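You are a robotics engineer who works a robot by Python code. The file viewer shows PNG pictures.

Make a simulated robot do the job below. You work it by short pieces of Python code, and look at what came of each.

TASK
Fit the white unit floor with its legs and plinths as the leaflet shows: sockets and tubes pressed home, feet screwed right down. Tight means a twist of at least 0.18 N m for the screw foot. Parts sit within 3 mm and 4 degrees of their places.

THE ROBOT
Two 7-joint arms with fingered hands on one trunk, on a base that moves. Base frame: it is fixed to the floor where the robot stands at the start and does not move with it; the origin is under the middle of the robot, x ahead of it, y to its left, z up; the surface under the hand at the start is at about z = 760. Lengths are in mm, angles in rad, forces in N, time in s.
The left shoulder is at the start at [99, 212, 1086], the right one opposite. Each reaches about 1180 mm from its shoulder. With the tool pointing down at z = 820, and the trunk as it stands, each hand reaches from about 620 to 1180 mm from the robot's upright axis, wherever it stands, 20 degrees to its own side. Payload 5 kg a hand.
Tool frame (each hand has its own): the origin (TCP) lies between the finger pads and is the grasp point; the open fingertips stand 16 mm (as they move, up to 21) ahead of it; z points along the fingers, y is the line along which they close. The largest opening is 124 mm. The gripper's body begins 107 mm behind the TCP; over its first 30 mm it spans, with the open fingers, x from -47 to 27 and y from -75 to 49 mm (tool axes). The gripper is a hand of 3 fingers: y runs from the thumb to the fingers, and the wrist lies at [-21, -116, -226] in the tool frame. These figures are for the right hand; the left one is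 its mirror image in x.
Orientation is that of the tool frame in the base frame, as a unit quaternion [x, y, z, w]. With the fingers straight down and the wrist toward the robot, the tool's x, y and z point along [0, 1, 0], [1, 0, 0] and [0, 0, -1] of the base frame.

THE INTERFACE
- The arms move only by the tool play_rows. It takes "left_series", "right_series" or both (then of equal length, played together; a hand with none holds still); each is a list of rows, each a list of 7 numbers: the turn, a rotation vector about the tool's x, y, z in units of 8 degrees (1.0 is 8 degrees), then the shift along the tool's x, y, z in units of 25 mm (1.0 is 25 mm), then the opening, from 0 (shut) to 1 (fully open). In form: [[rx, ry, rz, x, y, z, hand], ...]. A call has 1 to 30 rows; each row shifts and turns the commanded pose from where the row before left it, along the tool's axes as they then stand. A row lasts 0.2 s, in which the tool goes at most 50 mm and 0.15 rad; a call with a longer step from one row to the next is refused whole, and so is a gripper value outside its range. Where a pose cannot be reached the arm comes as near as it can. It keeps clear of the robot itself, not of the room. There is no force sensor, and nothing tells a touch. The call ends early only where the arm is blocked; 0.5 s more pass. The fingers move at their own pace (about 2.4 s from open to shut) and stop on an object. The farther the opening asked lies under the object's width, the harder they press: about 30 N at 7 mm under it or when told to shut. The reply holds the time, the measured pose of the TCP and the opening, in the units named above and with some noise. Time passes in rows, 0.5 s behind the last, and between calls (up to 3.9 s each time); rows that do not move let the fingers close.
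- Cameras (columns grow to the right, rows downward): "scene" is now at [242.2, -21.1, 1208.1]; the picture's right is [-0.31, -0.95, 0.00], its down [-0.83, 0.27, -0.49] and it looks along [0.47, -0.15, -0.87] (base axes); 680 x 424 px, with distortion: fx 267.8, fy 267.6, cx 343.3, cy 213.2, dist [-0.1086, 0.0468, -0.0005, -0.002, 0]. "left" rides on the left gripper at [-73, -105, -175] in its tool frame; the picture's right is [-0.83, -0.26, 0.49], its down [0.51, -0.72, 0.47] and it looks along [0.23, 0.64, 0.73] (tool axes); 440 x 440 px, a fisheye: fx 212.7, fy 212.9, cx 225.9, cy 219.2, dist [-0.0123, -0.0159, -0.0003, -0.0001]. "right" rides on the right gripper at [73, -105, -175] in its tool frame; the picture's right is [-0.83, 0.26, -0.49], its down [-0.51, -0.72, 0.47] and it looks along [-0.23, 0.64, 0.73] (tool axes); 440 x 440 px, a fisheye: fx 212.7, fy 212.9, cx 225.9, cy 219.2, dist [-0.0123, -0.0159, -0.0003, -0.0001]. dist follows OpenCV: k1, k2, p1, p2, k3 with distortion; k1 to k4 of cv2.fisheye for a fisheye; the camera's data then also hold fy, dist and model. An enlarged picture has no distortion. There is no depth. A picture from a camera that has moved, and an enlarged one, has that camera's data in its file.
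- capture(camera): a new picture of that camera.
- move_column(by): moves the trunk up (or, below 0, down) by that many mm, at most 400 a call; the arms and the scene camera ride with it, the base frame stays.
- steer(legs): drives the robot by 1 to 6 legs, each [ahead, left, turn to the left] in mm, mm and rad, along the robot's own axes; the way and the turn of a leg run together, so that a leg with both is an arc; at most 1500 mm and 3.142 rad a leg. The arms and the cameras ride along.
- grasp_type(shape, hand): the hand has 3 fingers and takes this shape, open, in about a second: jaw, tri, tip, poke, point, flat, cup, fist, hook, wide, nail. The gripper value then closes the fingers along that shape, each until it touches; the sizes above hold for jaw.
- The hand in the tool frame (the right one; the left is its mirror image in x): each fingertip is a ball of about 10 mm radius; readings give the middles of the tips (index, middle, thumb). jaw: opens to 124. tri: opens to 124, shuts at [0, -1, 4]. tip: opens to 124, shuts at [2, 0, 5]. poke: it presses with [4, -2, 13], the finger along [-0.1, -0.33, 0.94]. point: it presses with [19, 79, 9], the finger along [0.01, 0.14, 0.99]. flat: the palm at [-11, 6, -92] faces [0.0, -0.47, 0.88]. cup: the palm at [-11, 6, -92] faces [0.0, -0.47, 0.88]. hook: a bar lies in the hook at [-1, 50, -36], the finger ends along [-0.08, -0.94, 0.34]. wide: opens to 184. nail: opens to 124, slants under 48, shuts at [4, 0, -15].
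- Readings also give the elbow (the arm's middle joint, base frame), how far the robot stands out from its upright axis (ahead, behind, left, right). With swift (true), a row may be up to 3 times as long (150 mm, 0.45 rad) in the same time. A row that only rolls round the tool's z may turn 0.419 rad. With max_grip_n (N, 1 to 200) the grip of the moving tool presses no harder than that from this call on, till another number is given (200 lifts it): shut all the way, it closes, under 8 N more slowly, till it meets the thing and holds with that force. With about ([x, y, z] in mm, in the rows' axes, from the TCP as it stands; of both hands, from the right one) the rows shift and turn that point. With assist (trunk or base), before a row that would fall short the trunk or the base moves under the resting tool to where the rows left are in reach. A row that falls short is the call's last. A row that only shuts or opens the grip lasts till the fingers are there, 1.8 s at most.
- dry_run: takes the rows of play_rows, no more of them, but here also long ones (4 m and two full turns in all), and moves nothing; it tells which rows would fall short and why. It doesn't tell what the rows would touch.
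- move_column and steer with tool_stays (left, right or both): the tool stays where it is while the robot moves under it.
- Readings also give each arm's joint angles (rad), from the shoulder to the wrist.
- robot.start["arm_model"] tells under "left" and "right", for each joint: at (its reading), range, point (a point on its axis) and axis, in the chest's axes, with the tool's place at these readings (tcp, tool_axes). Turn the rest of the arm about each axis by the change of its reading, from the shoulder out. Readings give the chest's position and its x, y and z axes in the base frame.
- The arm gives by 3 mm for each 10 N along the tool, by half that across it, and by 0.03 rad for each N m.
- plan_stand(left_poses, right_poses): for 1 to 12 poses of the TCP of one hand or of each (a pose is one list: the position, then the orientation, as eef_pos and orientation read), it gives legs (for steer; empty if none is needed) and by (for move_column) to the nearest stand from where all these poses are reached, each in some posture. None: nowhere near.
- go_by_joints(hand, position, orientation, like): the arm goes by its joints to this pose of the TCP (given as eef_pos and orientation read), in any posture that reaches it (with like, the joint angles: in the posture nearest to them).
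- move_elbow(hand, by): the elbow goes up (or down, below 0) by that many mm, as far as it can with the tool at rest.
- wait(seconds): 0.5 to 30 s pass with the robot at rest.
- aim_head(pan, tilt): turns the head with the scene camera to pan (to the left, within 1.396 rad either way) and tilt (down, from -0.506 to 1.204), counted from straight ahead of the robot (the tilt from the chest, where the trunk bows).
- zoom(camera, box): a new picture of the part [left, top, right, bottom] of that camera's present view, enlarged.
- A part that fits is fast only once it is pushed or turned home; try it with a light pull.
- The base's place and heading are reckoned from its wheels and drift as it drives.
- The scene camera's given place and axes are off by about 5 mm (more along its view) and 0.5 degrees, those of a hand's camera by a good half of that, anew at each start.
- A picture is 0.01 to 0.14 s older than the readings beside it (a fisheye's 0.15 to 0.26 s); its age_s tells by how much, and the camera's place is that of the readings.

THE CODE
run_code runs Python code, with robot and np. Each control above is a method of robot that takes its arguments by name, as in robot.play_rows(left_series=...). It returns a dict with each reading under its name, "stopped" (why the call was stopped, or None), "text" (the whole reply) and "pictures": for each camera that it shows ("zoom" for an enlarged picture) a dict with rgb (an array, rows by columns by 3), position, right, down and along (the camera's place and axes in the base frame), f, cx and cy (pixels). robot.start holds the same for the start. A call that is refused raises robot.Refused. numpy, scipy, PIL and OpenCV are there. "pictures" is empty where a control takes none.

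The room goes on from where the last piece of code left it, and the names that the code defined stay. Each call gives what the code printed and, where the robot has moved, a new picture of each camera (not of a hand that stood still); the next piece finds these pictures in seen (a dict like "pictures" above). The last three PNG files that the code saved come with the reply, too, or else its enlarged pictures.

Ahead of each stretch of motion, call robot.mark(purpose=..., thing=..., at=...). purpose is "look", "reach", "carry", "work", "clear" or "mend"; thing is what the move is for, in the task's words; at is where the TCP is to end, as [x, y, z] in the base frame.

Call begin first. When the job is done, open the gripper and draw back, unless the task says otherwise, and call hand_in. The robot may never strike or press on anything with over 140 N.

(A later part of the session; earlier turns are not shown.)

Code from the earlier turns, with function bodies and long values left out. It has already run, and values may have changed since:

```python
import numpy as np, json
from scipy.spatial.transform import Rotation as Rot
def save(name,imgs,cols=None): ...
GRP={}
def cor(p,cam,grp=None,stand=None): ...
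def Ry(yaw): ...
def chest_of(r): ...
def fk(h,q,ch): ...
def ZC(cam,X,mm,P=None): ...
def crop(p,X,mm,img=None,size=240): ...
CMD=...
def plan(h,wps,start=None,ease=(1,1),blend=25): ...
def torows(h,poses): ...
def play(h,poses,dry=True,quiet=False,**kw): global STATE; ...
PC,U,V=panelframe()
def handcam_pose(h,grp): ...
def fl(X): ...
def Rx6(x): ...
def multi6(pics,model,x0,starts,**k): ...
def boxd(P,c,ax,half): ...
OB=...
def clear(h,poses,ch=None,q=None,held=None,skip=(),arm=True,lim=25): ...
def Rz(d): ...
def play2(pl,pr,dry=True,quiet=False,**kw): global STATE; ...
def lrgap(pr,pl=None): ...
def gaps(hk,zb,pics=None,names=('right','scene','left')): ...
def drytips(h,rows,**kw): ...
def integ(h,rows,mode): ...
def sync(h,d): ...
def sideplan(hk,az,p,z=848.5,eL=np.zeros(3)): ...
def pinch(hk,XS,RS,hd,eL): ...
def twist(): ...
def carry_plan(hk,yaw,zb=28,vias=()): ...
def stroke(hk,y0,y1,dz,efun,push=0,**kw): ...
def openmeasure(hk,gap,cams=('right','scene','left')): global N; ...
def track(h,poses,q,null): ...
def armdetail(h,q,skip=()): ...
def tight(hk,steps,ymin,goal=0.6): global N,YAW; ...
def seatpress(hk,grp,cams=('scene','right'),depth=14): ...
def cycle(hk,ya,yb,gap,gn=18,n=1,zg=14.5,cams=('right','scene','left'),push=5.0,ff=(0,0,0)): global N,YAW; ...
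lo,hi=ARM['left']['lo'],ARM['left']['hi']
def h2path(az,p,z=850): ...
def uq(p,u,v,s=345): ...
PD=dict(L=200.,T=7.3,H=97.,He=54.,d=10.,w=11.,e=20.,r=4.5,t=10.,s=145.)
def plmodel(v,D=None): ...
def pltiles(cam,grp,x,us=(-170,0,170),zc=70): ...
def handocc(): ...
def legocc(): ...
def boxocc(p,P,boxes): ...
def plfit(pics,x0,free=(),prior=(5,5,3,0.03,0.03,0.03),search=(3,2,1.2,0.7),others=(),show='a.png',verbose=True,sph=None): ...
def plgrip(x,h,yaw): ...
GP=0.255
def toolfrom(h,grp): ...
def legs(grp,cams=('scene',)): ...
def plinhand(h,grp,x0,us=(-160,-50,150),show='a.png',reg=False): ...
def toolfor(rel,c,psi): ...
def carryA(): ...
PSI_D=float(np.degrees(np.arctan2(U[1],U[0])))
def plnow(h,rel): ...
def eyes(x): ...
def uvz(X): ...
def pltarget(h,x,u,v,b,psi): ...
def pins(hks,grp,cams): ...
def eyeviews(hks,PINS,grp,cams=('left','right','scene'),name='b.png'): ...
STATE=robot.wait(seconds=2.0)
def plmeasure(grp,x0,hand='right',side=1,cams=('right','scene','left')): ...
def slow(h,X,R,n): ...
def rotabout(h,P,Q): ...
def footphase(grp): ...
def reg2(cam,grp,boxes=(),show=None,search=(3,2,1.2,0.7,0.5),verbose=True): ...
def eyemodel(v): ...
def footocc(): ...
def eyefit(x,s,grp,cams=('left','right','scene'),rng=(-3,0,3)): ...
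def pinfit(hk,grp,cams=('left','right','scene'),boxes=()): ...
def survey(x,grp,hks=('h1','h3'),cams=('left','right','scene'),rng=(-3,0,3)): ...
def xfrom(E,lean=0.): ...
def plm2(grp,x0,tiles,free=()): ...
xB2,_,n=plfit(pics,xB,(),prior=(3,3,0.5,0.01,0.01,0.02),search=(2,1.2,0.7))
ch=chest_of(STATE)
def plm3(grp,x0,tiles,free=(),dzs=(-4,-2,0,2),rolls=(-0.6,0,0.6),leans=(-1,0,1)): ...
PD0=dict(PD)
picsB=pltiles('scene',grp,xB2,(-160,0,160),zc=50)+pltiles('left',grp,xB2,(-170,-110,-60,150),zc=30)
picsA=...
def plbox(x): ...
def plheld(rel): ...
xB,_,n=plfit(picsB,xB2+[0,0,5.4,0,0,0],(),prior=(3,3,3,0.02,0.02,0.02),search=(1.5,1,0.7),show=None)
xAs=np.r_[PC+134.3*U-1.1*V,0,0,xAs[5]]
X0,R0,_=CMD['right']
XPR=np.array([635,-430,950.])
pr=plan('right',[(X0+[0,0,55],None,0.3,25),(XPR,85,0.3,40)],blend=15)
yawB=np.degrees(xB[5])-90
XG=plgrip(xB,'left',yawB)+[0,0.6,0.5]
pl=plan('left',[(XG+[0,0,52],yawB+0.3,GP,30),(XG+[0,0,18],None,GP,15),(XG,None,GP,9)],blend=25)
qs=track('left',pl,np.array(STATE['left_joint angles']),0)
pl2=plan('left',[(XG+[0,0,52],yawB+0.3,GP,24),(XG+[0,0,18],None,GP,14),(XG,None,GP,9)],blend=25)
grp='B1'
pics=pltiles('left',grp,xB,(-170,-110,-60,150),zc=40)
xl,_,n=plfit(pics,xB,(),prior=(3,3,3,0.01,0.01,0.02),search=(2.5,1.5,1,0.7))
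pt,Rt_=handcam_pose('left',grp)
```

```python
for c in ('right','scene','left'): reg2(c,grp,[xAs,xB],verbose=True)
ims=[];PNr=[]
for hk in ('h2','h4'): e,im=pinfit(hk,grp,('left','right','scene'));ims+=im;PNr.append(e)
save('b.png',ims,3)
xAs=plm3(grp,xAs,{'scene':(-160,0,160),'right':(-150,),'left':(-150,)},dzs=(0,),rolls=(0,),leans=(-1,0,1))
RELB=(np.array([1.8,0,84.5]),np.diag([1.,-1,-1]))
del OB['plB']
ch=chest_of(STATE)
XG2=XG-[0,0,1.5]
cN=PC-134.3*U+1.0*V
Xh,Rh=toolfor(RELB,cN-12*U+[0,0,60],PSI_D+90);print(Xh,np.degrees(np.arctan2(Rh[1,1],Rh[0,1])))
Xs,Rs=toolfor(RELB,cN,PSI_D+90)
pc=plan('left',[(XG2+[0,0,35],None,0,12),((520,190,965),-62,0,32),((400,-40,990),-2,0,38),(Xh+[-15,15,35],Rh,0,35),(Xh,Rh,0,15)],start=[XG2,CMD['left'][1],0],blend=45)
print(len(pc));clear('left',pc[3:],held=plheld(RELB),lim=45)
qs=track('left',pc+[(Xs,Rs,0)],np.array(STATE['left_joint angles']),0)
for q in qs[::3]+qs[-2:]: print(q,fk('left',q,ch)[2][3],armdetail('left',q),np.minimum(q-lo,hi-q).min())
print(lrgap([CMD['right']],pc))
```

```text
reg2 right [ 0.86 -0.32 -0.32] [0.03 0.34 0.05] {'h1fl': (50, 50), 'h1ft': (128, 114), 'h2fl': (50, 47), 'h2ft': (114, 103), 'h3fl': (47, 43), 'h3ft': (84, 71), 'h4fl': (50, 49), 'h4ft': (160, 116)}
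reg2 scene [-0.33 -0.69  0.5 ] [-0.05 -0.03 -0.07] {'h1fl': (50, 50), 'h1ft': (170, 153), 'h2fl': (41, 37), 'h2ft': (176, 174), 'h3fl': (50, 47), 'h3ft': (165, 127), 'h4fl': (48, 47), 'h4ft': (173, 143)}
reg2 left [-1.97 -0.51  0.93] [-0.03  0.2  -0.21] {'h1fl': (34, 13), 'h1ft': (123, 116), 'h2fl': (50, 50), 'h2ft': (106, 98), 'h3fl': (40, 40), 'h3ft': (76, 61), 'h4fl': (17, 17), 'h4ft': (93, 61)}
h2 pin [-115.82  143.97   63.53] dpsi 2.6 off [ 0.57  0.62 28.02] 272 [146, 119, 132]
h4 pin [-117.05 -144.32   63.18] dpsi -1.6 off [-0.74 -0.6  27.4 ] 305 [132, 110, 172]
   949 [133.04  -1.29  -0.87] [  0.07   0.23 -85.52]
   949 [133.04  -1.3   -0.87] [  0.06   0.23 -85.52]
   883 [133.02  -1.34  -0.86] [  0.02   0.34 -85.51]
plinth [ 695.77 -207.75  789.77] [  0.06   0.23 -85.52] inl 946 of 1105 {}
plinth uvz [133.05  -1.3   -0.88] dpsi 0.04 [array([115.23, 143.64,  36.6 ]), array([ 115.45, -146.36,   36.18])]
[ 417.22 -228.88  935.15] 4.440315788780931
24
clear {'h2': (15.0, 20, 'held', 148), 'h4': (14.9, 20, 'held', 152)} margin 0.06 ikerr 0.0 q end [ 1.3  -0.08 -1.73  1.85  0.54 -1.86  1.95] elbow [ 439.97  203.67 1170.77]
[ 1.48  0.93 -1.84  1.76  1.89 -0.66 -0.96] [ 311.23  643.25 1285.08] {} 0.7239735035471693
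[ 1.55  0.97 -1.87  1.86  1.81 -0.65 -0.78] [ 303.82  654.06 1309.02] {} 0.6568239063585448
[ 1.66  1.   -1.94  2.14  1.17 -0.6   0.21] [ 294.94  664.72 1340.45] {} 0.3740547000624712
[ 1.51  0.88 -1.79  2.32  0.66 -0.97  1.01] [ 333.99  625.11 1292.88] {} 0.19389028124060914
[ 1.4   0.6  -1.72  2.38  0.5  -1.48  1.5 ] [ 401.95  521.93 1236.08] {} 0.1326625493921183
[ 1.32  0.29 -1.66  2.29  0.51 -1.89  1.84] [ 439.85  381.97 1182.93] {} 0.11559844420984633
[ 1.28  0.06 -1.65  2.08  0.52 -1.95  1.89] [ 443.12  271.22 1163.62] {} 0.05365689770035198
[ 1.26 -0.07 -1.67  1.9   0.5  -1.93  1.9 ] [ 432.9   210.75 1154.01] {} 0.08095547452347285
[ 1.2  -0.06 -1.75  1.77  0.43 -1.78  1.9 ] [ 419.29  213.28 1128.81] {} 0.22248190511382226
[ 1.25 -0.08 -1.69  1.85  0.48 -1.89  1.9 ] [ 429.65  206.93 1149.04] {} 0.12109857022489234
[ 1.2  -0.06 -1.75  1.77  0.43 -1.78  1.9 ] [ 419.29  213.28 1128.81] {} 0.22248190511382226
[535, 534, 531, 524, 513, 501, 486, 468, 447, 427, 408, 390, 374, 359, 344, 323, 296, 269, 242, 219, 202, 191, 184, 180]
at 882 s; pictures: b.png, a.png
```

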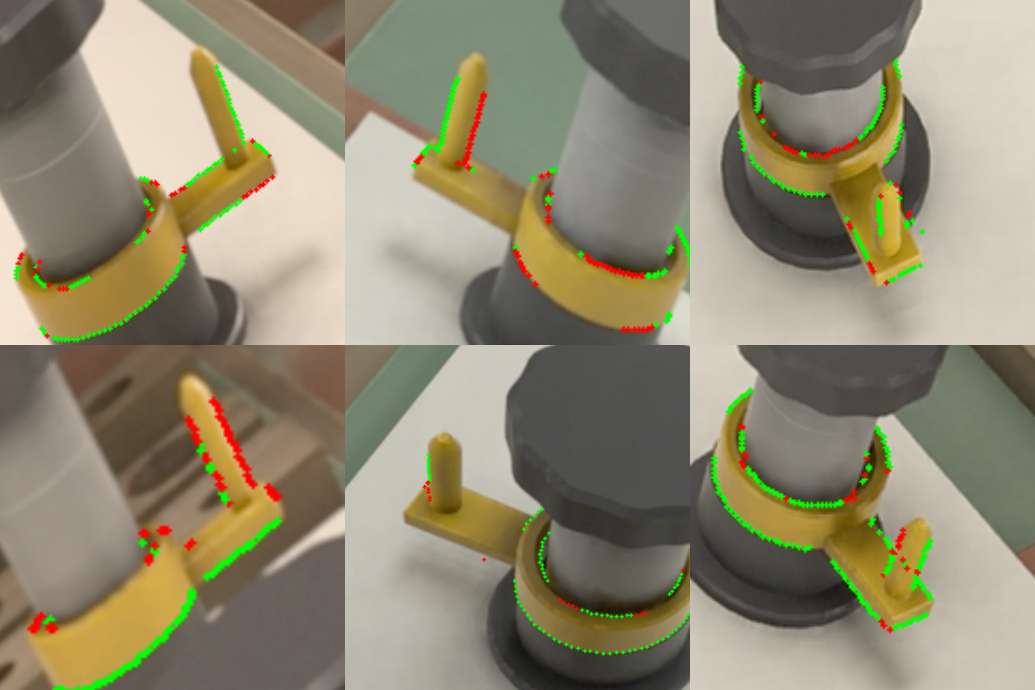

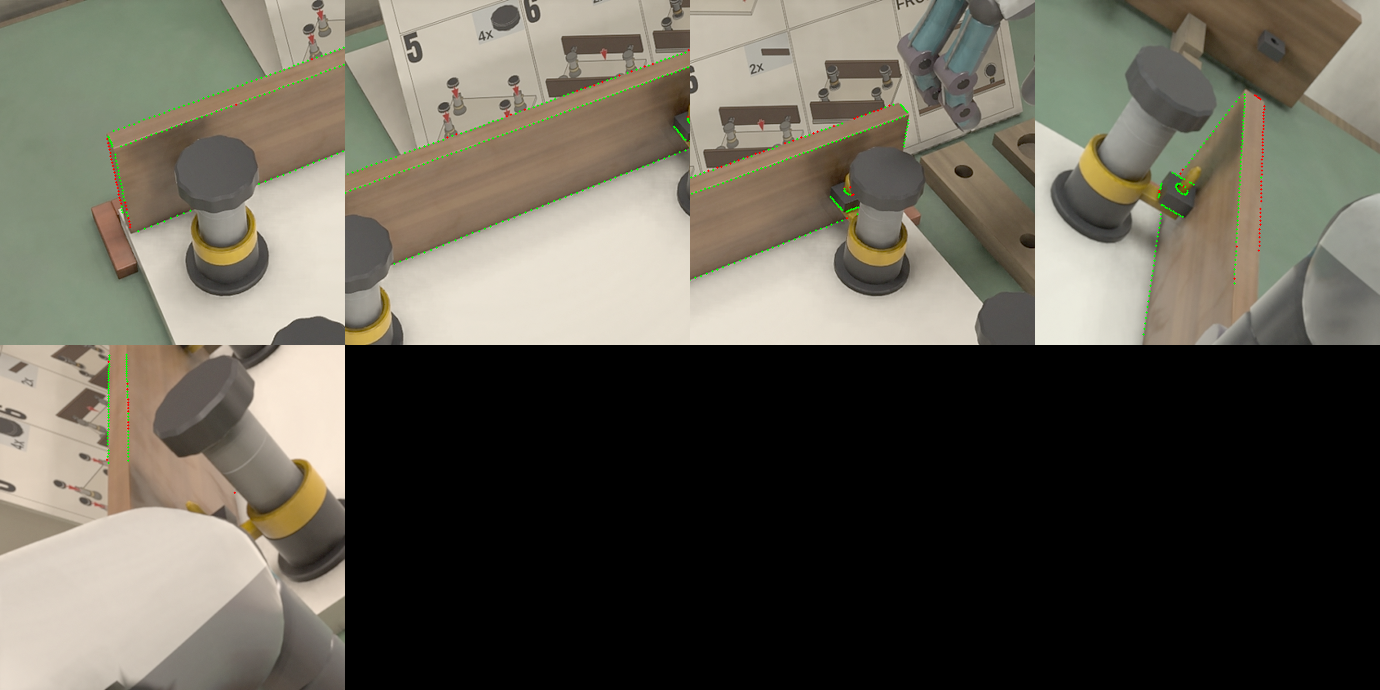

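```python
def pinmodel(v,r=3.15):
    """origin: the pin's tip"""
    L=[];Tn=[];ids=[];a=np.arctan2(v[1],v[0])
    def line(a_,b_,k,n):
        a_=np.array(a_,float);b_=np.array(b_,float);u=(np.arange(n)+0.5)/n;L.append(a_+u[:,None]*(b_-a_));Tn.append(np.tile((b_-a_)/np.linalg.norm(b_-a_),(n,1)));ids.extend([k]*n)
    for s in (1,-1): c=r*np.array([np.cos(a+s*1.56),np.sin(a+s*1.56)]);line((*c,-26),(*c,-6),int(s>0),24)
    return np.concatenate(L),np.concatenate(Tn),np.array(ids)
def pinonly(pn,grp,cams=('left','right','scene'),r=3.15):
    X=PC+pn[0]*U+pn[1]*V+[0,0,63.7];pics=[cor(p,cam,grp) for cam in cams for p in [ZC(cam,X-[0,0,12],50)] if p is not None]
    x,info,ims,n=multi6(pics,lambda v:pinmodel(v,r),np.r_[X,0,0,0],[(a,b,0,0,0,0) for a in (-1,0,1) for b in (-1.5,0,1.5)],prior=(3,3,0.01,0.01,0.01,0.001),search=(1.5,1,0.6),minc=1.5,sph=footocc()+handocc())
    print('pin',uvz(x[:3]),np.degrees(x[3:5]),n,info);return uvz(x[:3]),[crop(p,X-[0,0,12],60,im,345) for p,im in zip(pics,ims)]
for r in (2.9,3.2,3.5):
    ims=[];PNq=[]
    for pn in PNr: e,im=pinonly(pn,grp,r=r);ims+=im;PNq.append(e)
    if r==3.2: save('b.png',ims,3);PB=PNq
pc=plan('left',[(XG2+[0,0,38],None,0,13),((510,175,925),-58,0,32),((396,-25,932),-4,0,38),(Xh+[-12,25,0],Rh,0,35),(Xh,Rh,0,14)],start=[XG2,CMD['left'][1],0],blend=45)
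print(len(pc));clear('left',pc[3:],held=plheld(RELB),lim=60)
qs=track('left',pc+[(Xs,Rs,0)],np.array(STATE['left_joint angles']),0)
print([round(np.minimum(q-lo,hi-q).min(),2) for q in qs])
print(robot.dry_run(left_series=torows('left',pc+[(Xs,Rs,0)]))['text'])
print({k:v for k,v in STATE.items() if 'stand' in k or 'out' in k})
```

```text
pin [-115.75  144.98   63.7 ] [0.16 0.  ] 76 [{0: (24, 0.01), 1: (24, 0.6)}, {1: (24, 0.09)}, {0: (24, 0.48), 1: (23, -0.06)}]
pin [-116.56 -145.98   63.7 ] [0.06 0.12] 72 [{0: (24, 0.41), 1: (24, -0.07)}, {0: (10, -0.01), 1: (24, 0.35)}, {0: (7, 0.04), 1: (24, 0.1)}]
pin [-116.06  144.48   63.7 ] [-0.4   0.22] 106 [{0: (24, 0.02), 1: (24, 0.02)}, {0: (24, -0.06), 1: (24, 0.31)}, {0: (24, 0.01), 1: (8, 0.41)}]
pin [-118.19 -143.25   63.7 ] [ 0.34 -0.3 ] 89 [{0: (2, -0.82), 1: (24, 0.0)}, {0: (21, -0.25), 1: (24, 0.11)}, {0: (22, -0.44), 1: (24, 0.11)}]
pin [-115.87  144.04   63.7 ] [-0.22  0.16] 102 [{1: (24, -0.03)}, {0: (24, 0.07), 1: (24, -0.17)}, {0: (24, -0.05), 1: (9, 0.05)}]
pin [-117.85 -143.65   63.7 ] [0.3  0.02] 107 [{0: (24, -0.54), 1: (24, 0.11)}, {0: (21, 0.0), 1: (24, -0.29)}, {0: (24, -0.16), 1: (24, -0.17)}]
23
clear {'table': (43.7, 0, 'held', 36), 'h2': (15.0, 19, 'held', 148), 'h4': (14.9, 19, 'held', 152)} margin 0.05 ikerr 0.0 q end [ 1.14 -0.07 -1.61  1.85  0.37 -1.93  1.79] elbow [ 406.38  210.42 1109.1 ]
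[np.float64(0.72), np.float64(0.73), np.float64(0.71), np.float64(0.66), np.float64(0.58), np.float64(0.49), np.float64(0.41), np.float64(0.34), np.float64(0.28), np.float64(0.23), np.float64(0.2), np.float64(0.18), np.float64(0.17), np.float64(0.18), np.float64(0.21), np.float64(0.16), np.float64(0.12), np.float64(0.09), np.float64(0.07), np.float64(0.05), np.float64(0.05), np.float64(0.06), np.float64(0.07), np.float64(0.18)]
every row is in reach
left fingertips at the last pose, as now bent (base frame): [[453.0, -234.0, 871.0], [451.0, -211.0, 870.0], [402.0, -229.0, 871.0]]
{"left joints allow a turn about the tool's z of": [2.618, -0.349], "right joints allow a turn about the tool's z of": [1.047, -1.745], 'stands out': [699.0, 260.0, 664.0, 749.0]}
at 882 s; pictures: scene, b.png
```

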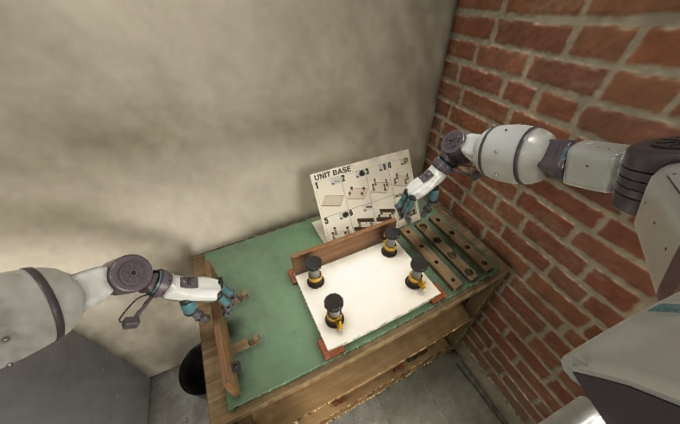

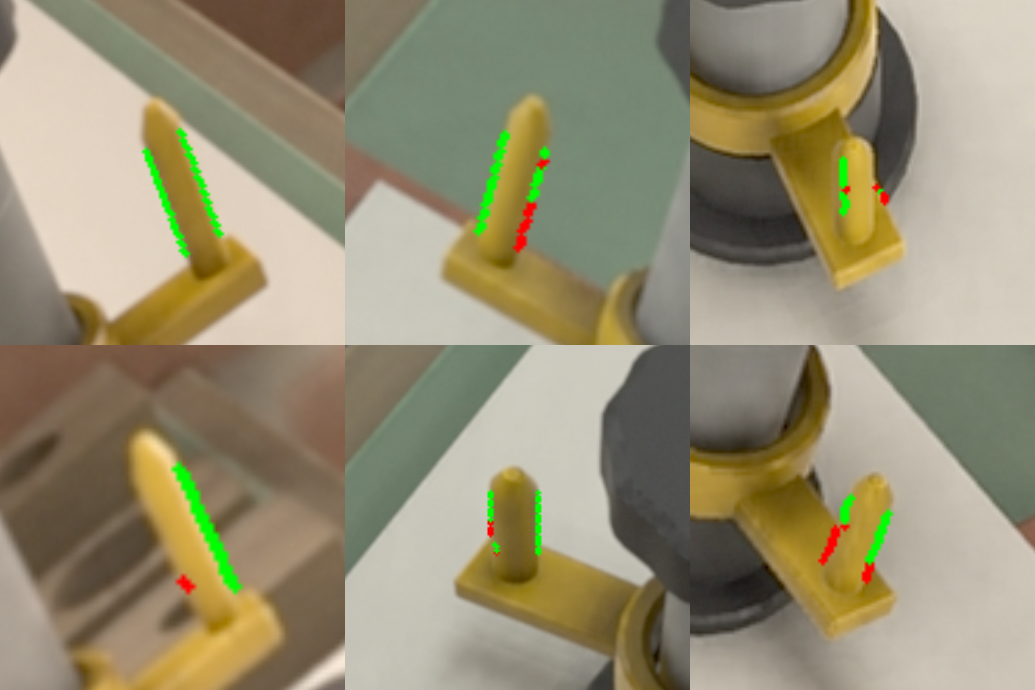

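```python
PB=[np.array([-116.0,144.3,63.7]),np.array([-117.6,-143.7,63.7])]
Rl=CMD['left'][1]
play('left',[(XG2,Rl,GP),(XG2,Rl,0.0),(XG2,Rl,0.0)],max_grip_n=30)
robot.mark(purpose='carry',thing='near plinth',at=fl(Xs))
ps=slow('left',XG2+[0,0,42],Rl,5)
play('left',ps+[ps[-1]])
grp='B2';GRP['left',grp]=np.zeros(6)
x0=plnow('left',RELB)
pics=pltiles('left',grp,x0,(-170,-110,-60,150),zc=40)
xl,_,n=max((plfit(pics,x0+[0,0,0,0,np.radians(a),np.radians(d)],(),prior=(3,3,3,0.02,0.02,0.03),search=(2.5,1.5,1,0.7),show=None,verbose=False) for d in (-1.2,0,1.2) for a in (-1,0,1)),key=lambda o:o[2])
xl,_,n=plfit(pics,xl,(),prior=(3,3,3,0.02,0.02,0.03),search=(1,0.7))
pt,Rt_=handcam_pose('left',grp);RELL=(Rt_.T@(xl[:3]-pt),Rt_.T@Rx6(xl));print('in tool',RELL[0],np.degrees(Rot.from_matrix(RELL[1]@RELB[1].T).as_rotvec()))
```

```text
left t 884.0 tcp [574.3 234.4 860.9] meas-cmd [-0.07 -2.01 -0.6 ] rot [-0.23  0.1  -0.41] w 9.2 tips [[-6.4, 12.5, 5.9], [14.4, 13.9, 4.1], [-0.1, -15.6, 3.1]]
   q [1.464, 0.93, -1.838, 1.747, 1.895, -0.663, -0.976] elbow [309.8, 643.2, 1281.3] chest [-8.7, 67.4, 1375.2] stopped None
left t 885.3 tcp [575.1 235.7 902.8] meas-cmd [ 0.73 -0.71 -0.7 ] rot [-0.11 -0.   -0.3 ] w 8.4 tips [[-8.5, 12.8, 5.6], [14.4, 13.9, 4.1], [-1.6, -16.2, 2.8]]
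   q [1.52, 0.956, -1.833, 1.796, 1.895, -0.703, -0.929] elbow [307.1, 649.1, 1302.2] chest [-9.1, 66.8, 1376.3] stopped None
plinth [574.36 239.75 821.33] [0.96 0.69 4.04] inl 354 of 379 {}
in tool [-0.12 -3.13 83.28] [ 1.12 -0.63  0.6 ]
at 885 s; pictures: scene, left, a.png
```

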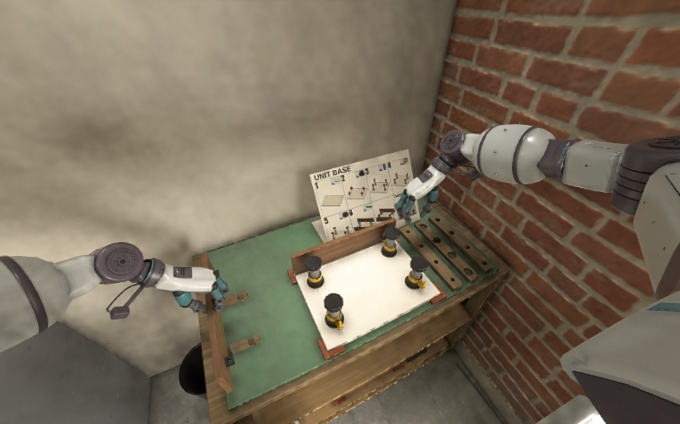

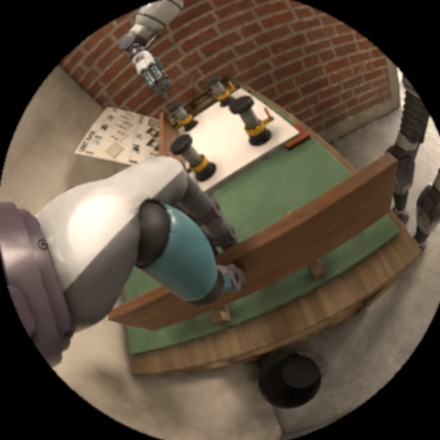

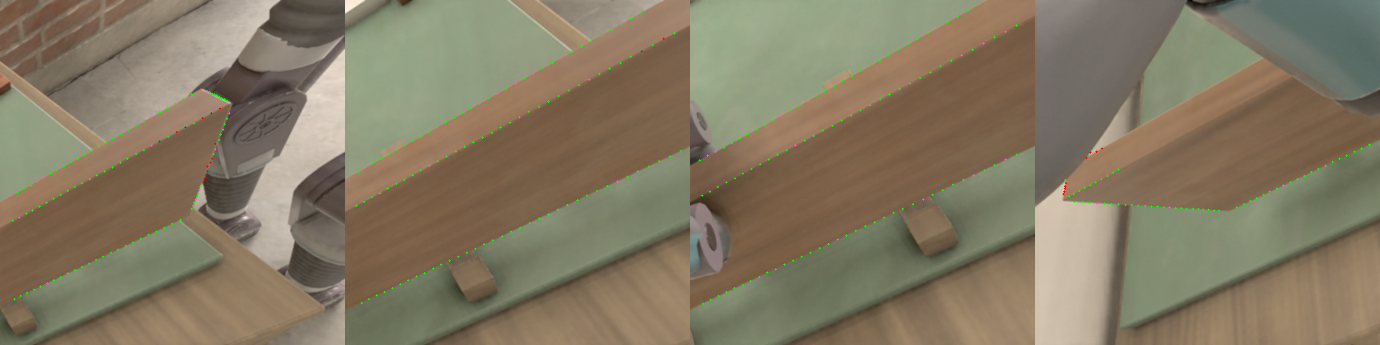

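```python
cN=PC-134.65*U+0.3*V;psiN=PSI_D+90-0.3
RELc=(RELL[0],RELL[1])
def TB(du,dv,b): return toolfor(RELc,cN+du*U+dv*V+[0,0,b],psiN)
Xa,Ra=TB(-24,35,48);Xb,_=TB(-13,0,35);Xc,_=TB(-2,0,34)
print(Xa,Xb,Xc,np.degrees(Rot.from_matrix(Ra@Ry(4.44).T).as_rotvec()))
Rmid=Rz(-8)@Ra
pc=plan('left',[((510,175,925),-58,0,32),((398,-25,928),Rmid,0,38),(Xa,Ra,0,33),(Xb,Ra,0,15),(Xc,Ra,0,5)],blend=45)
print(len(pc));clear('left',pc,held=plheld(RELc),lim=60)
qs=track('left',pc,np.array(STATE['left_joint angles']),0)
print([round(float(np.minimum(q-lo,hi-q).min()),2) for q in qs])
Lh,rh=plheld(RELc)
print([round(float(min((OB[k](X+Lh@R.T)-rh).min() for k in ('h1','h2','h4','plA')))) for X,R,g in pc])
```

```text
[ 403.67 -194.5   921.97] [ 417.35 -228.54  908.97] [ 428.31 -227.69  907.97] [ 0.71 -1.07  0.3 ]
23
clear {'table': (47.2, 0, 'held', 144), 'h2': (4.7, 22, 'held', 150), 'h4': (6.2, 22, 'held', 154)} margin 0.04 ikerr 0.0 q end [ 1.1  -0.06 -1.62  1.8   0.31 -1.9   1.77] elbow [ 396.69  213.61 1096.08]
[0.67, 0.57, 0.49, 0.41, 0.34, 0.28, 0.23, 0.2, 0.18, 0.18, 0.19, 0.22, 0.14, 0.11, 0.08, 0.06, 0.05, 0.05, 0.06, 0.08, 0.09, 0.1, 0.11]
[229, 209, 180, 153, 124, 95, 70, 51, 42, 45, 45, 43, 45, 44, 43, 44, 42, 30, 22, 16, 12, 7, 5]
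at 885 s; pictures: none, as the robot has not moved
```

```python
play('left',pc+[pc[-1]]*4)
grp='B3'
x0=plnow('left',RELc);print(uvz(x0[:3]),np.degrees(x0[3:]))
for c in ('right','scene','left'):
    try: reg2(c,grp,[xAs,x0],verbose=True)
    except Exception as e: GRP[c,grp]=np.zeros(6);print(c,'no reg',e)
def plm4(grp,x0,tiles,ds=(-1.2,0,1.2),ts=(-0.7,0,0.7),prior=(3,3,3,0.02,0.02,0.03)):
    PP={cam:pltiles(cam,grp,x0,us,zc=45) for cam,us in tiles.items()};allp=sum(PP.values(),[])
    st=[x0+[0,0,0,np.radians(t),0,np.radians(d)] for d in ds for t in ts]
    x,_,n=max((plfit(allp,s,(),prior=prior,search=(2.5,1.5,1,0.7),show=None,verbose=False) for s in st),key=lambda o:o[2])
    for cam in PP:
        xx,_,m=plfit(PP[cam],x,(),prior=(2,2,1,0.01,0.01,0.02),search=(1.5,1,0.7),show=None,verbose=False);print('  ',cam,m,uvz(xx[:3]),np.degrees(xx[3:]),[uvz(e) for e in eyes(xx)])
    x,_,n=plfit(allp,x,(),prior=prior,search=(1,0.7))
    print('all',uvz(x[:3]),[uvz(e) for e in eyes(x)]);return x
TLB={'scene':(-160,0,160),'right':(-160,-60,150),'left':(-160,-70,150)}
xb3=plm4(grp,x0,TLB)
eyeviews(('h2','h4'),PB,grp,cams=('right','scene','left'))
```

```text
left t 890.8 tcp [ 426.6 -227.3  908.4] meas-cmd [-1.71  0.39  0.43] rot [-0.01 -0.04 -0.45] w 7.8 tips [[-8.5, 12.5, 5.0], [14.7, 11.8, 5.1], [-1.6, -16.2, 2.8]]
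   q [1.091, -0.058, -1.613, 1.813, 0.297, -1.902, 1.749] elbow [393.8, 214.0, 1088.0] chest [-8.9, 66.7, 1376.1] stopped None
[-138.27    0.81   34.42] [-0.01 -0.04 93.69]
reg2 right [ 1.21  1.   -0.67] [ 0.06 -0.07 -0.02] {'h1fl': (50, 50), 'h1ft': (122, 106), 'h2fl': (50, 50), 'h2ft': (87, 82), 'h3fl': (45, 43), 'h3ft': (85, 71), 'h4fl': (50, 50), 'h4ft': (160, 115)}
reg2 scene [-0.22  0.3   0.7 ] [ 0.01 -0.04 -0.06] {'h1ft': (137, 120), 'h3fl': (18, 18), 'h3ft': (166, 131), 'h4ft': (56, 53)}
reg2 left [-0.91 -2.29  1.05] [0.02 0.02 0.03] {'h3fl': (35, 35), 'h3ft': (119, 97), 'h4ft': (153, 138)}
   scene 33 [-139.16   -1.27   35.26] [-2.44  0.78 94.74] [array([-119.89, -144.52,   78.1 ]), array([-121.49,  145.23,   66.13])]
   right 121 [-138.88   -1.25   34.92] [-1.21  1.21 94.98] [array([-118.8 , -145.33,   74.47]), array([-121.58,  144.6 ,   68.92])]
   left 137 [-138.77    0.34   34.52] [-3.26  0.3  94.57] [array([-120.19, -142.3 ,   79.65]), array([-120.93,  147.24,   63.32])]
plinth [ 424.97 -228.89  825.61] [-1.24  1.04 95.04] inl 230 of 408 {}
all [-138.57   -1.41   34.96] [array([-118.43, -145.44,   74.69]), array([-121.55,  144.48,   68.89])]
at 891 s; pictures: scene, left, a.png, b.png
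```

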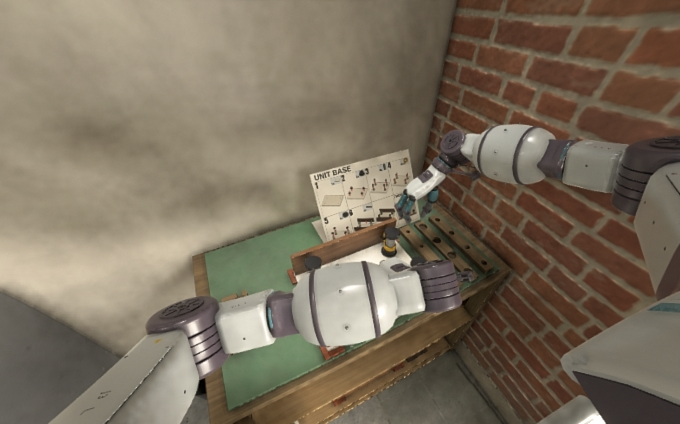

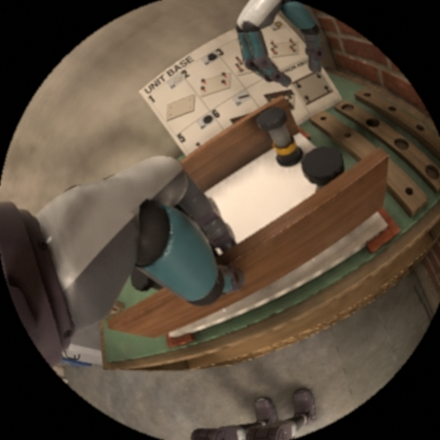

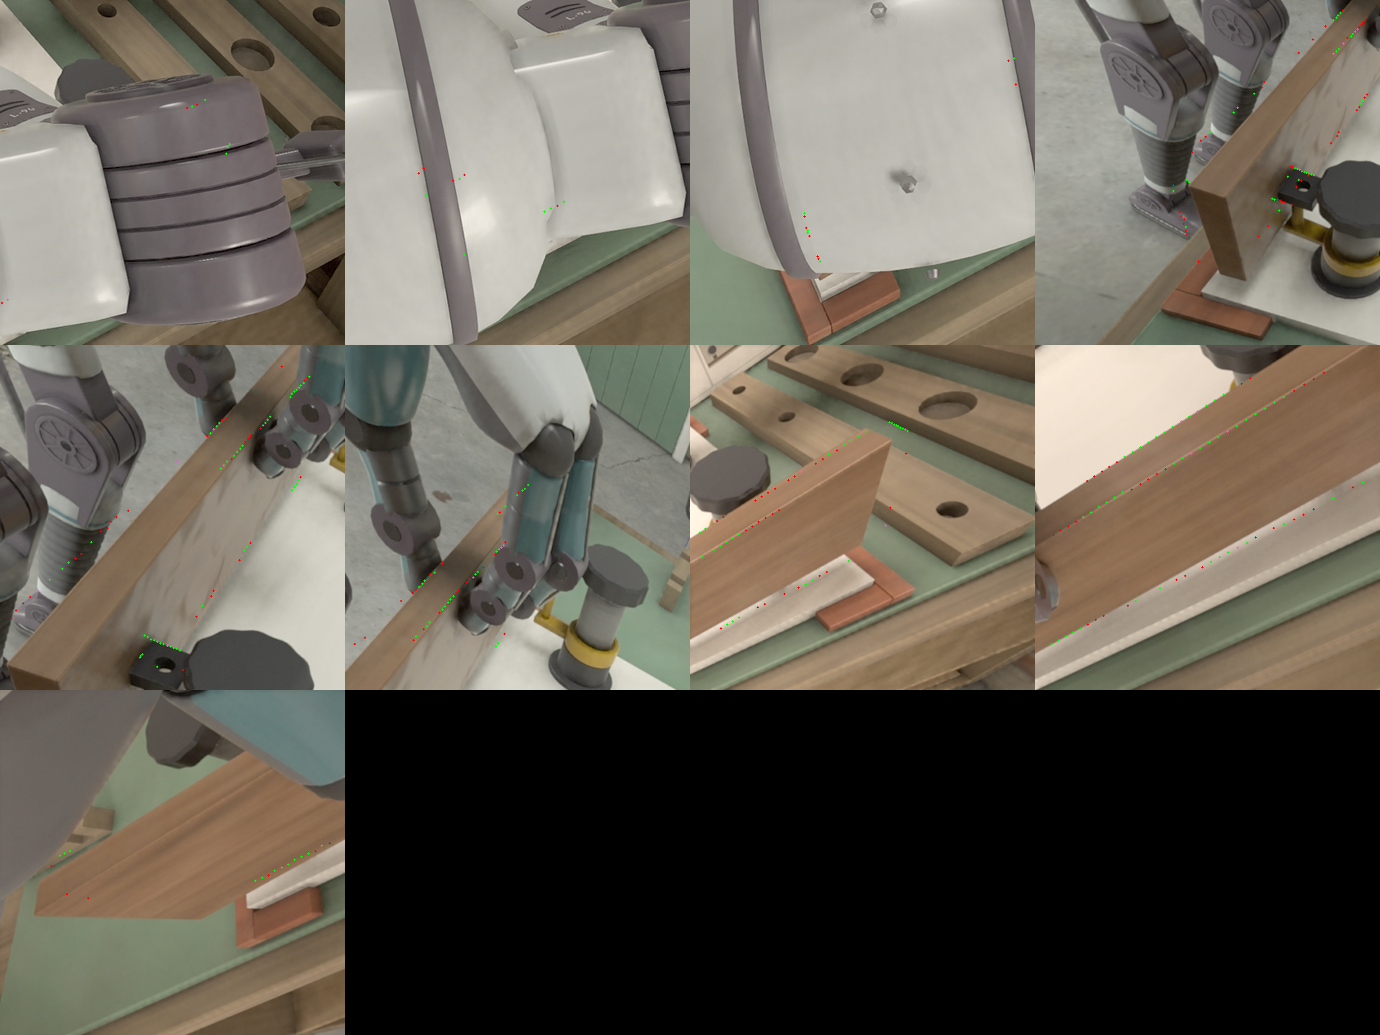

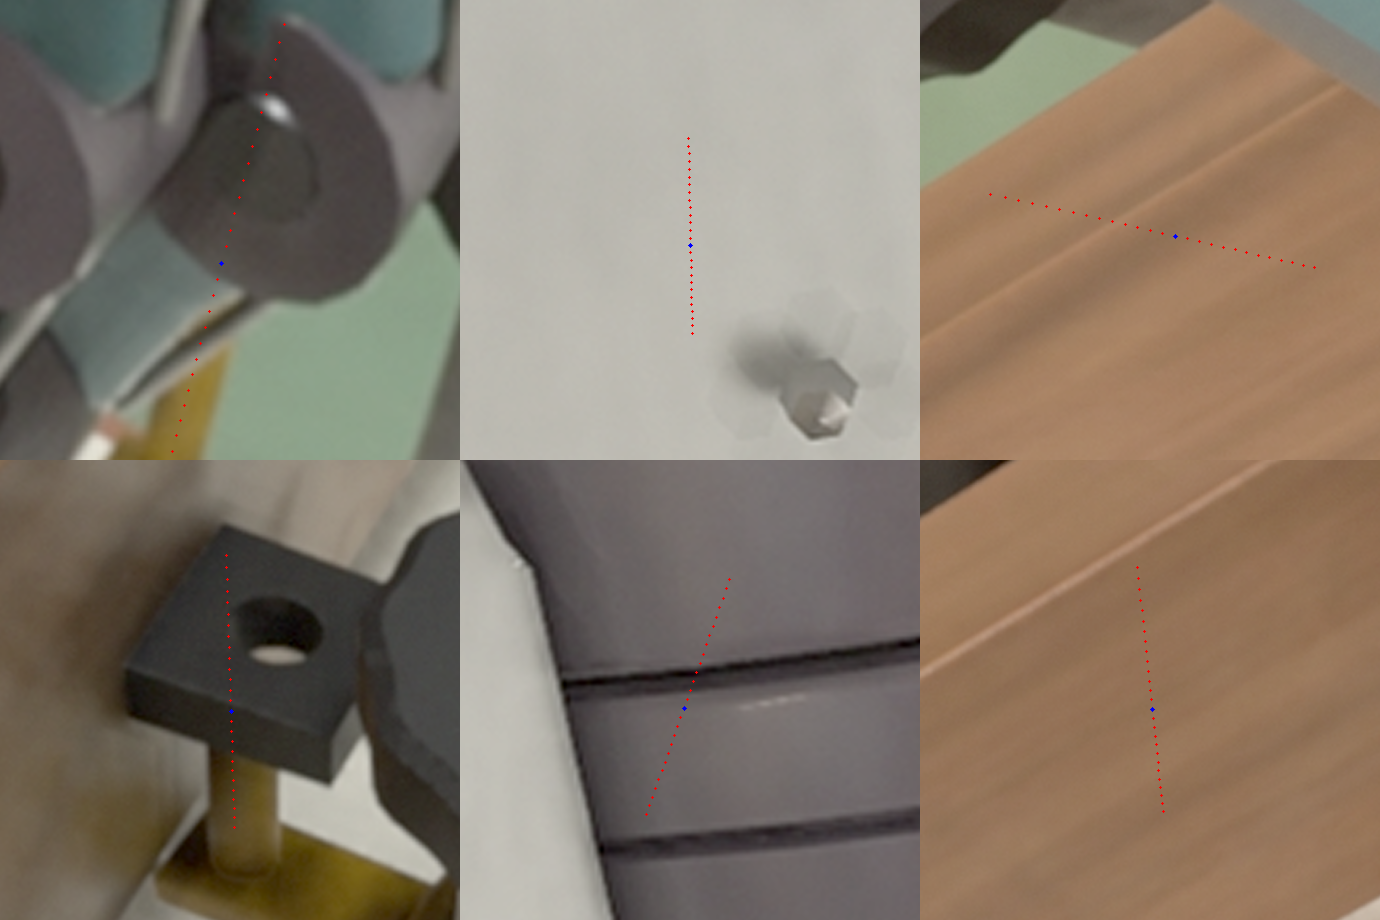

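```python
TLB={'right':(-160,-60,150),'left':(-160,-70,150)}
xb3=plm4(grp,x0,TLB,ds=(0,1,2,3,4,5),ts=(-1.4,-0.7,0,0.7,1.4),prior=(4,4,3,0.03,0.03,0.05))
```

```text
right 478 [-140.18    4.47   30.  ] [ 0.25 -0.2  97.35] [array([-115.13, -139.58,   66.72]), array([-129.87,  150.04,   67.82])]
   left 233 [-137.5     2.56   33.53] [ 0.42 -0.04 97.33] [array([-112.41, -141.63,   69.71]), array([-127.02,  148.  ,   71.81])]
plinth [ 425.56 -225.41  824.89] [ 0.27 -0.33 97.25] inl 513 of 759 {}
all [-137.72    2.01   34.24] [array([-113.01, -142.1 ,   70.98]), array([-127.23,  147.55,   72.13])]
at 891 s; pictures: a.png
```

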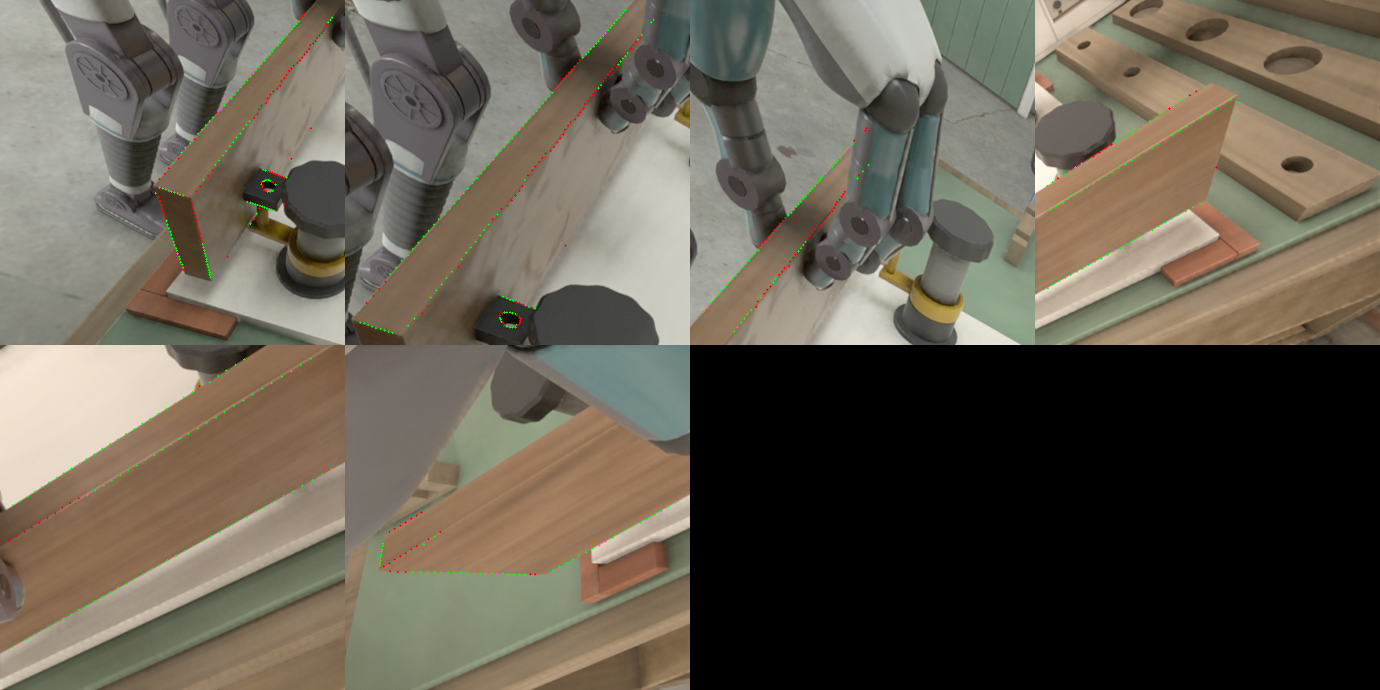

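```python
xe=xb3.copy();xe[:3]+=-0.3*U+0.2*V
X,R=pltarget('left',xe,-134.65,0.3,32.5,psiN)
print(X-CMD['left'][0],np.degrees(Rot.from_matrix(R@CMD['left'][1].T).as_rotvec()))
ps=slow('left',X,R,11)
play('left',ps+[ps[-1]]*5)
grp='B4'
x0=np.r_[cN+[0,0,32.5],0,0,np.radians(psiN)]
for c in ('right','left'): reg2(c,grp,[xAs,x0],verbose=True)
xb4=plm4(grp,x0,TLB,ds=(-3.6,-2.7,-1.8,-0.9,0,0.9),ts=(-1.2,-0.6,0,0.6,1.2),prior=(4,4,3,0.03,0.03,0.05))
eyeviews(('h2','h4'),PB,grp,cams=('right',))
```

```text
[ 3.87 -1.44 -1.75] [-0.26  0.33 -3.11]
left t 894.1 tcp [ 430.1 -228.2  907.7] meas-cmd [-2.08  0.93  1.48] rot [ 0.02 -0.12  0.15] w 7.8 tips [[-7.8, 11.5, 5.7], [14.7, 11.8, 5.1], [0.4, -16.1, 2.9]]
   q [1.1, -0.045, -1.614, 1.817, 0.3, -1.859, 1.717] elbow [398.3, 220.6, 1092.6] chest [-8.9, 66.7, 1376.1] stopped None
reg2 right [ 1.23  1.08 -0.5 ] [ 0.08 -0.08 -0.03] {'h1fl': (50, 50), 'h1ft': (127, 110), 'h2fl': (50, 50), 'h2ft': (69, 64), 'h3fl': (44, 41), 'h3ft': (79, 72), 'h4fl': (50, 50), 'h4ft': (159, 120)}
reg2 left [ 1.31 -1.13  0.64] [-0.06  0.04  0.01] {'h3fl': (40, 40), 'h3ft': (116, 95), 'h4ft': (153, 135)}
   right 500 [-137.16    0.5    28.96] [-0.98  0.33 92.85] [array([-123.06, -144.3 ,   68.47]), array([-115.04,  145.55,   63.6 ])]
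   left 233 [-135.09   -1.72   34.18] [-0.14  0.54 92.6 ] [array([-121.55, -147.15,   71.49]), array([-112.24,  142.7 ,   70.93])]
plinth [ 428.28 -228.39  824.8 ] [-0.29  0.73 92.53] inl 553 of 796 {}
all [-135.24   -1.17   34.15] [array([-121.75, -146.53,   71.76]), array([-112.07,  143.3 ,   70.47])]
at 894 s; pictures: scene, left, a.png, b.png
```

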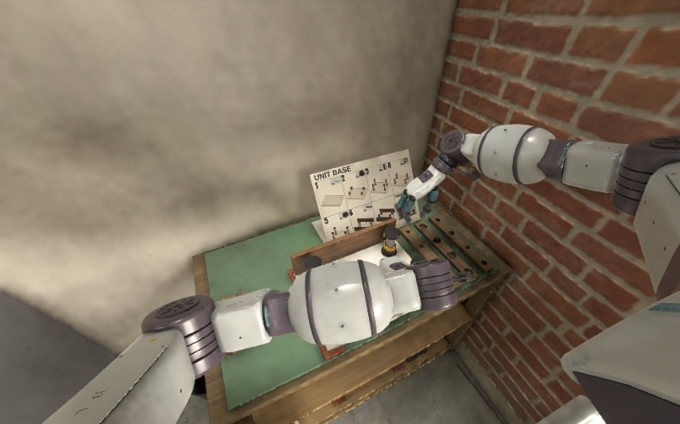

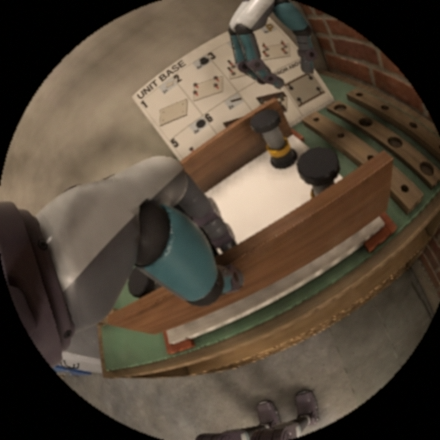

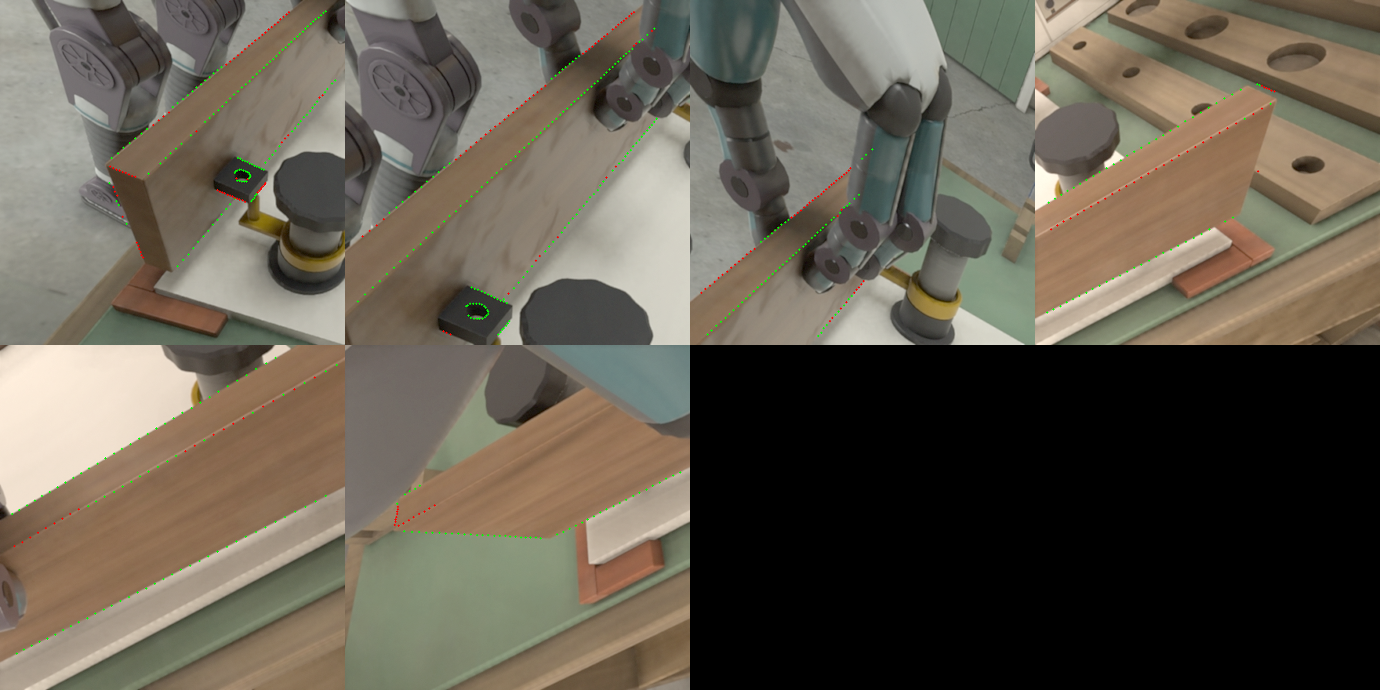

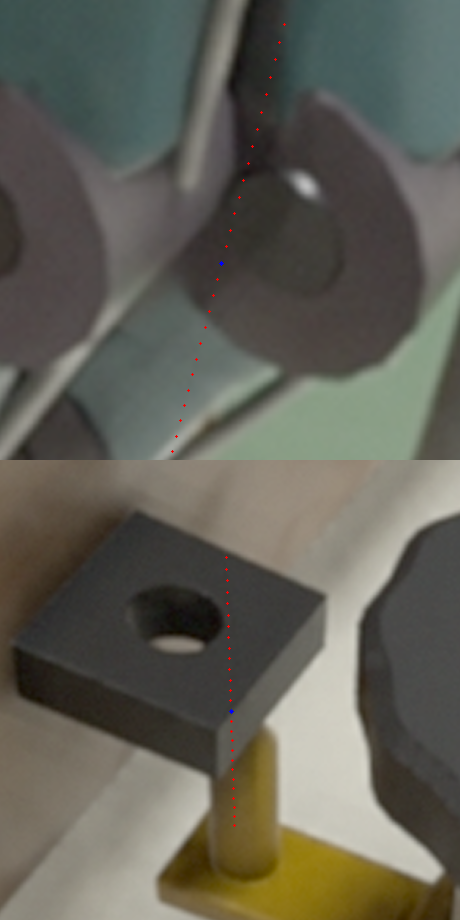

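```python
e2=eyes(xb4)[1];tgt=PC+PB[0][0]*U+PB[0][1]*V+[0,0,68.0]
Q=Rot.from_rotvec(np.radians(-1.7)*U).as_matrix()
X,R=rotabout('left',e2,Q);X=X+(tgt-e2)+0.3*U
print(X-CMD['left'][0],tgt-e2)
ps=slow('left',X,R,6)
play('left',ps+[ps[-1]]*5)
grp='B5'
Rp=Q@Rx6(xb4);c=tgt+Q@(xb4[:3]-e2);x0=np.r_[c,np.radians([-2.0,0.6]),xb4[5]]
for c in ('right','left'): reg2(c,grp,[xAs,x0],verbose=True)
xb5=plm4(grp,x0,TLB,ds=(-0.8,0,0.8,1.6,2.4),ts=(-1.2,-0.6,0,0.6,1.2),prior=(4,4,3,0.03,0.03,0.05))
eyeviews(('h2','h4'),PB,grp,cams=('right',))
```

```text
[-3.8   2.11  1.83] [-3.99  0.69 -2.47]
left t 896.4 tcp [ 425.8 -227.   908.7] meas-cmd [-2.58  0.02  0.65] rot [ 0.01  0.06 -0.51] w 7.8 tips [[-7.8, 11.5, 5.7], [14.7, 11.8, 5.1], [0.4, -16.1, 2.9]]
   q [1.093, -0.028, -1.611, 1.843, 0.291, -1.843, 1.724] elbow [395.2, 229.7, 1088.2] chest [-8.9, 66.6, 1376.1] stopped None
reg2 right [ 1.3   0.95 -0.55] [ 0.06 -0.08 -0.01] {'h1fl': (50, 50), 'h1ft': (126, 108), 'h2fl': (50, 50), 'h2ft': (88, 83), 'h3fl': (49, 47), 'h3ft': (91, 75), 'h4fl': (50, 50), 'h4ft': (160, 118)}
reg2 left [-0.58 -1.91  0.2 ] [-0.09  0.08  0.08] {'h3fl': (44, 44), 'h3ft': (105, 90), 'h4ft': (155, 127)}
   right 517 [-141.14    0.21   30.71] [-2.67  0.4  92.35] [array([-128.17, -143.49,   74.41]), array([-117.65,  146.01,   61.01])]
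   left 255 [-139.13    0.53   35.03] [-2.13  0.69 91.9 ] [array([-127.13, -143.69,   77.29]), array([-114.35,  145.83,   66.63])]
plinth [ 424.15 -227.32  825.92] [-1.9   0.83 91.96] inl 601 of 849 {}
all [-139.28    0.22   35.27] [array([-127.06, -144.16,   76.9 ]), array([-114.57,  145.41,   67.43])]
at 896 s; pictures: scene, left, a.png, b.png
```

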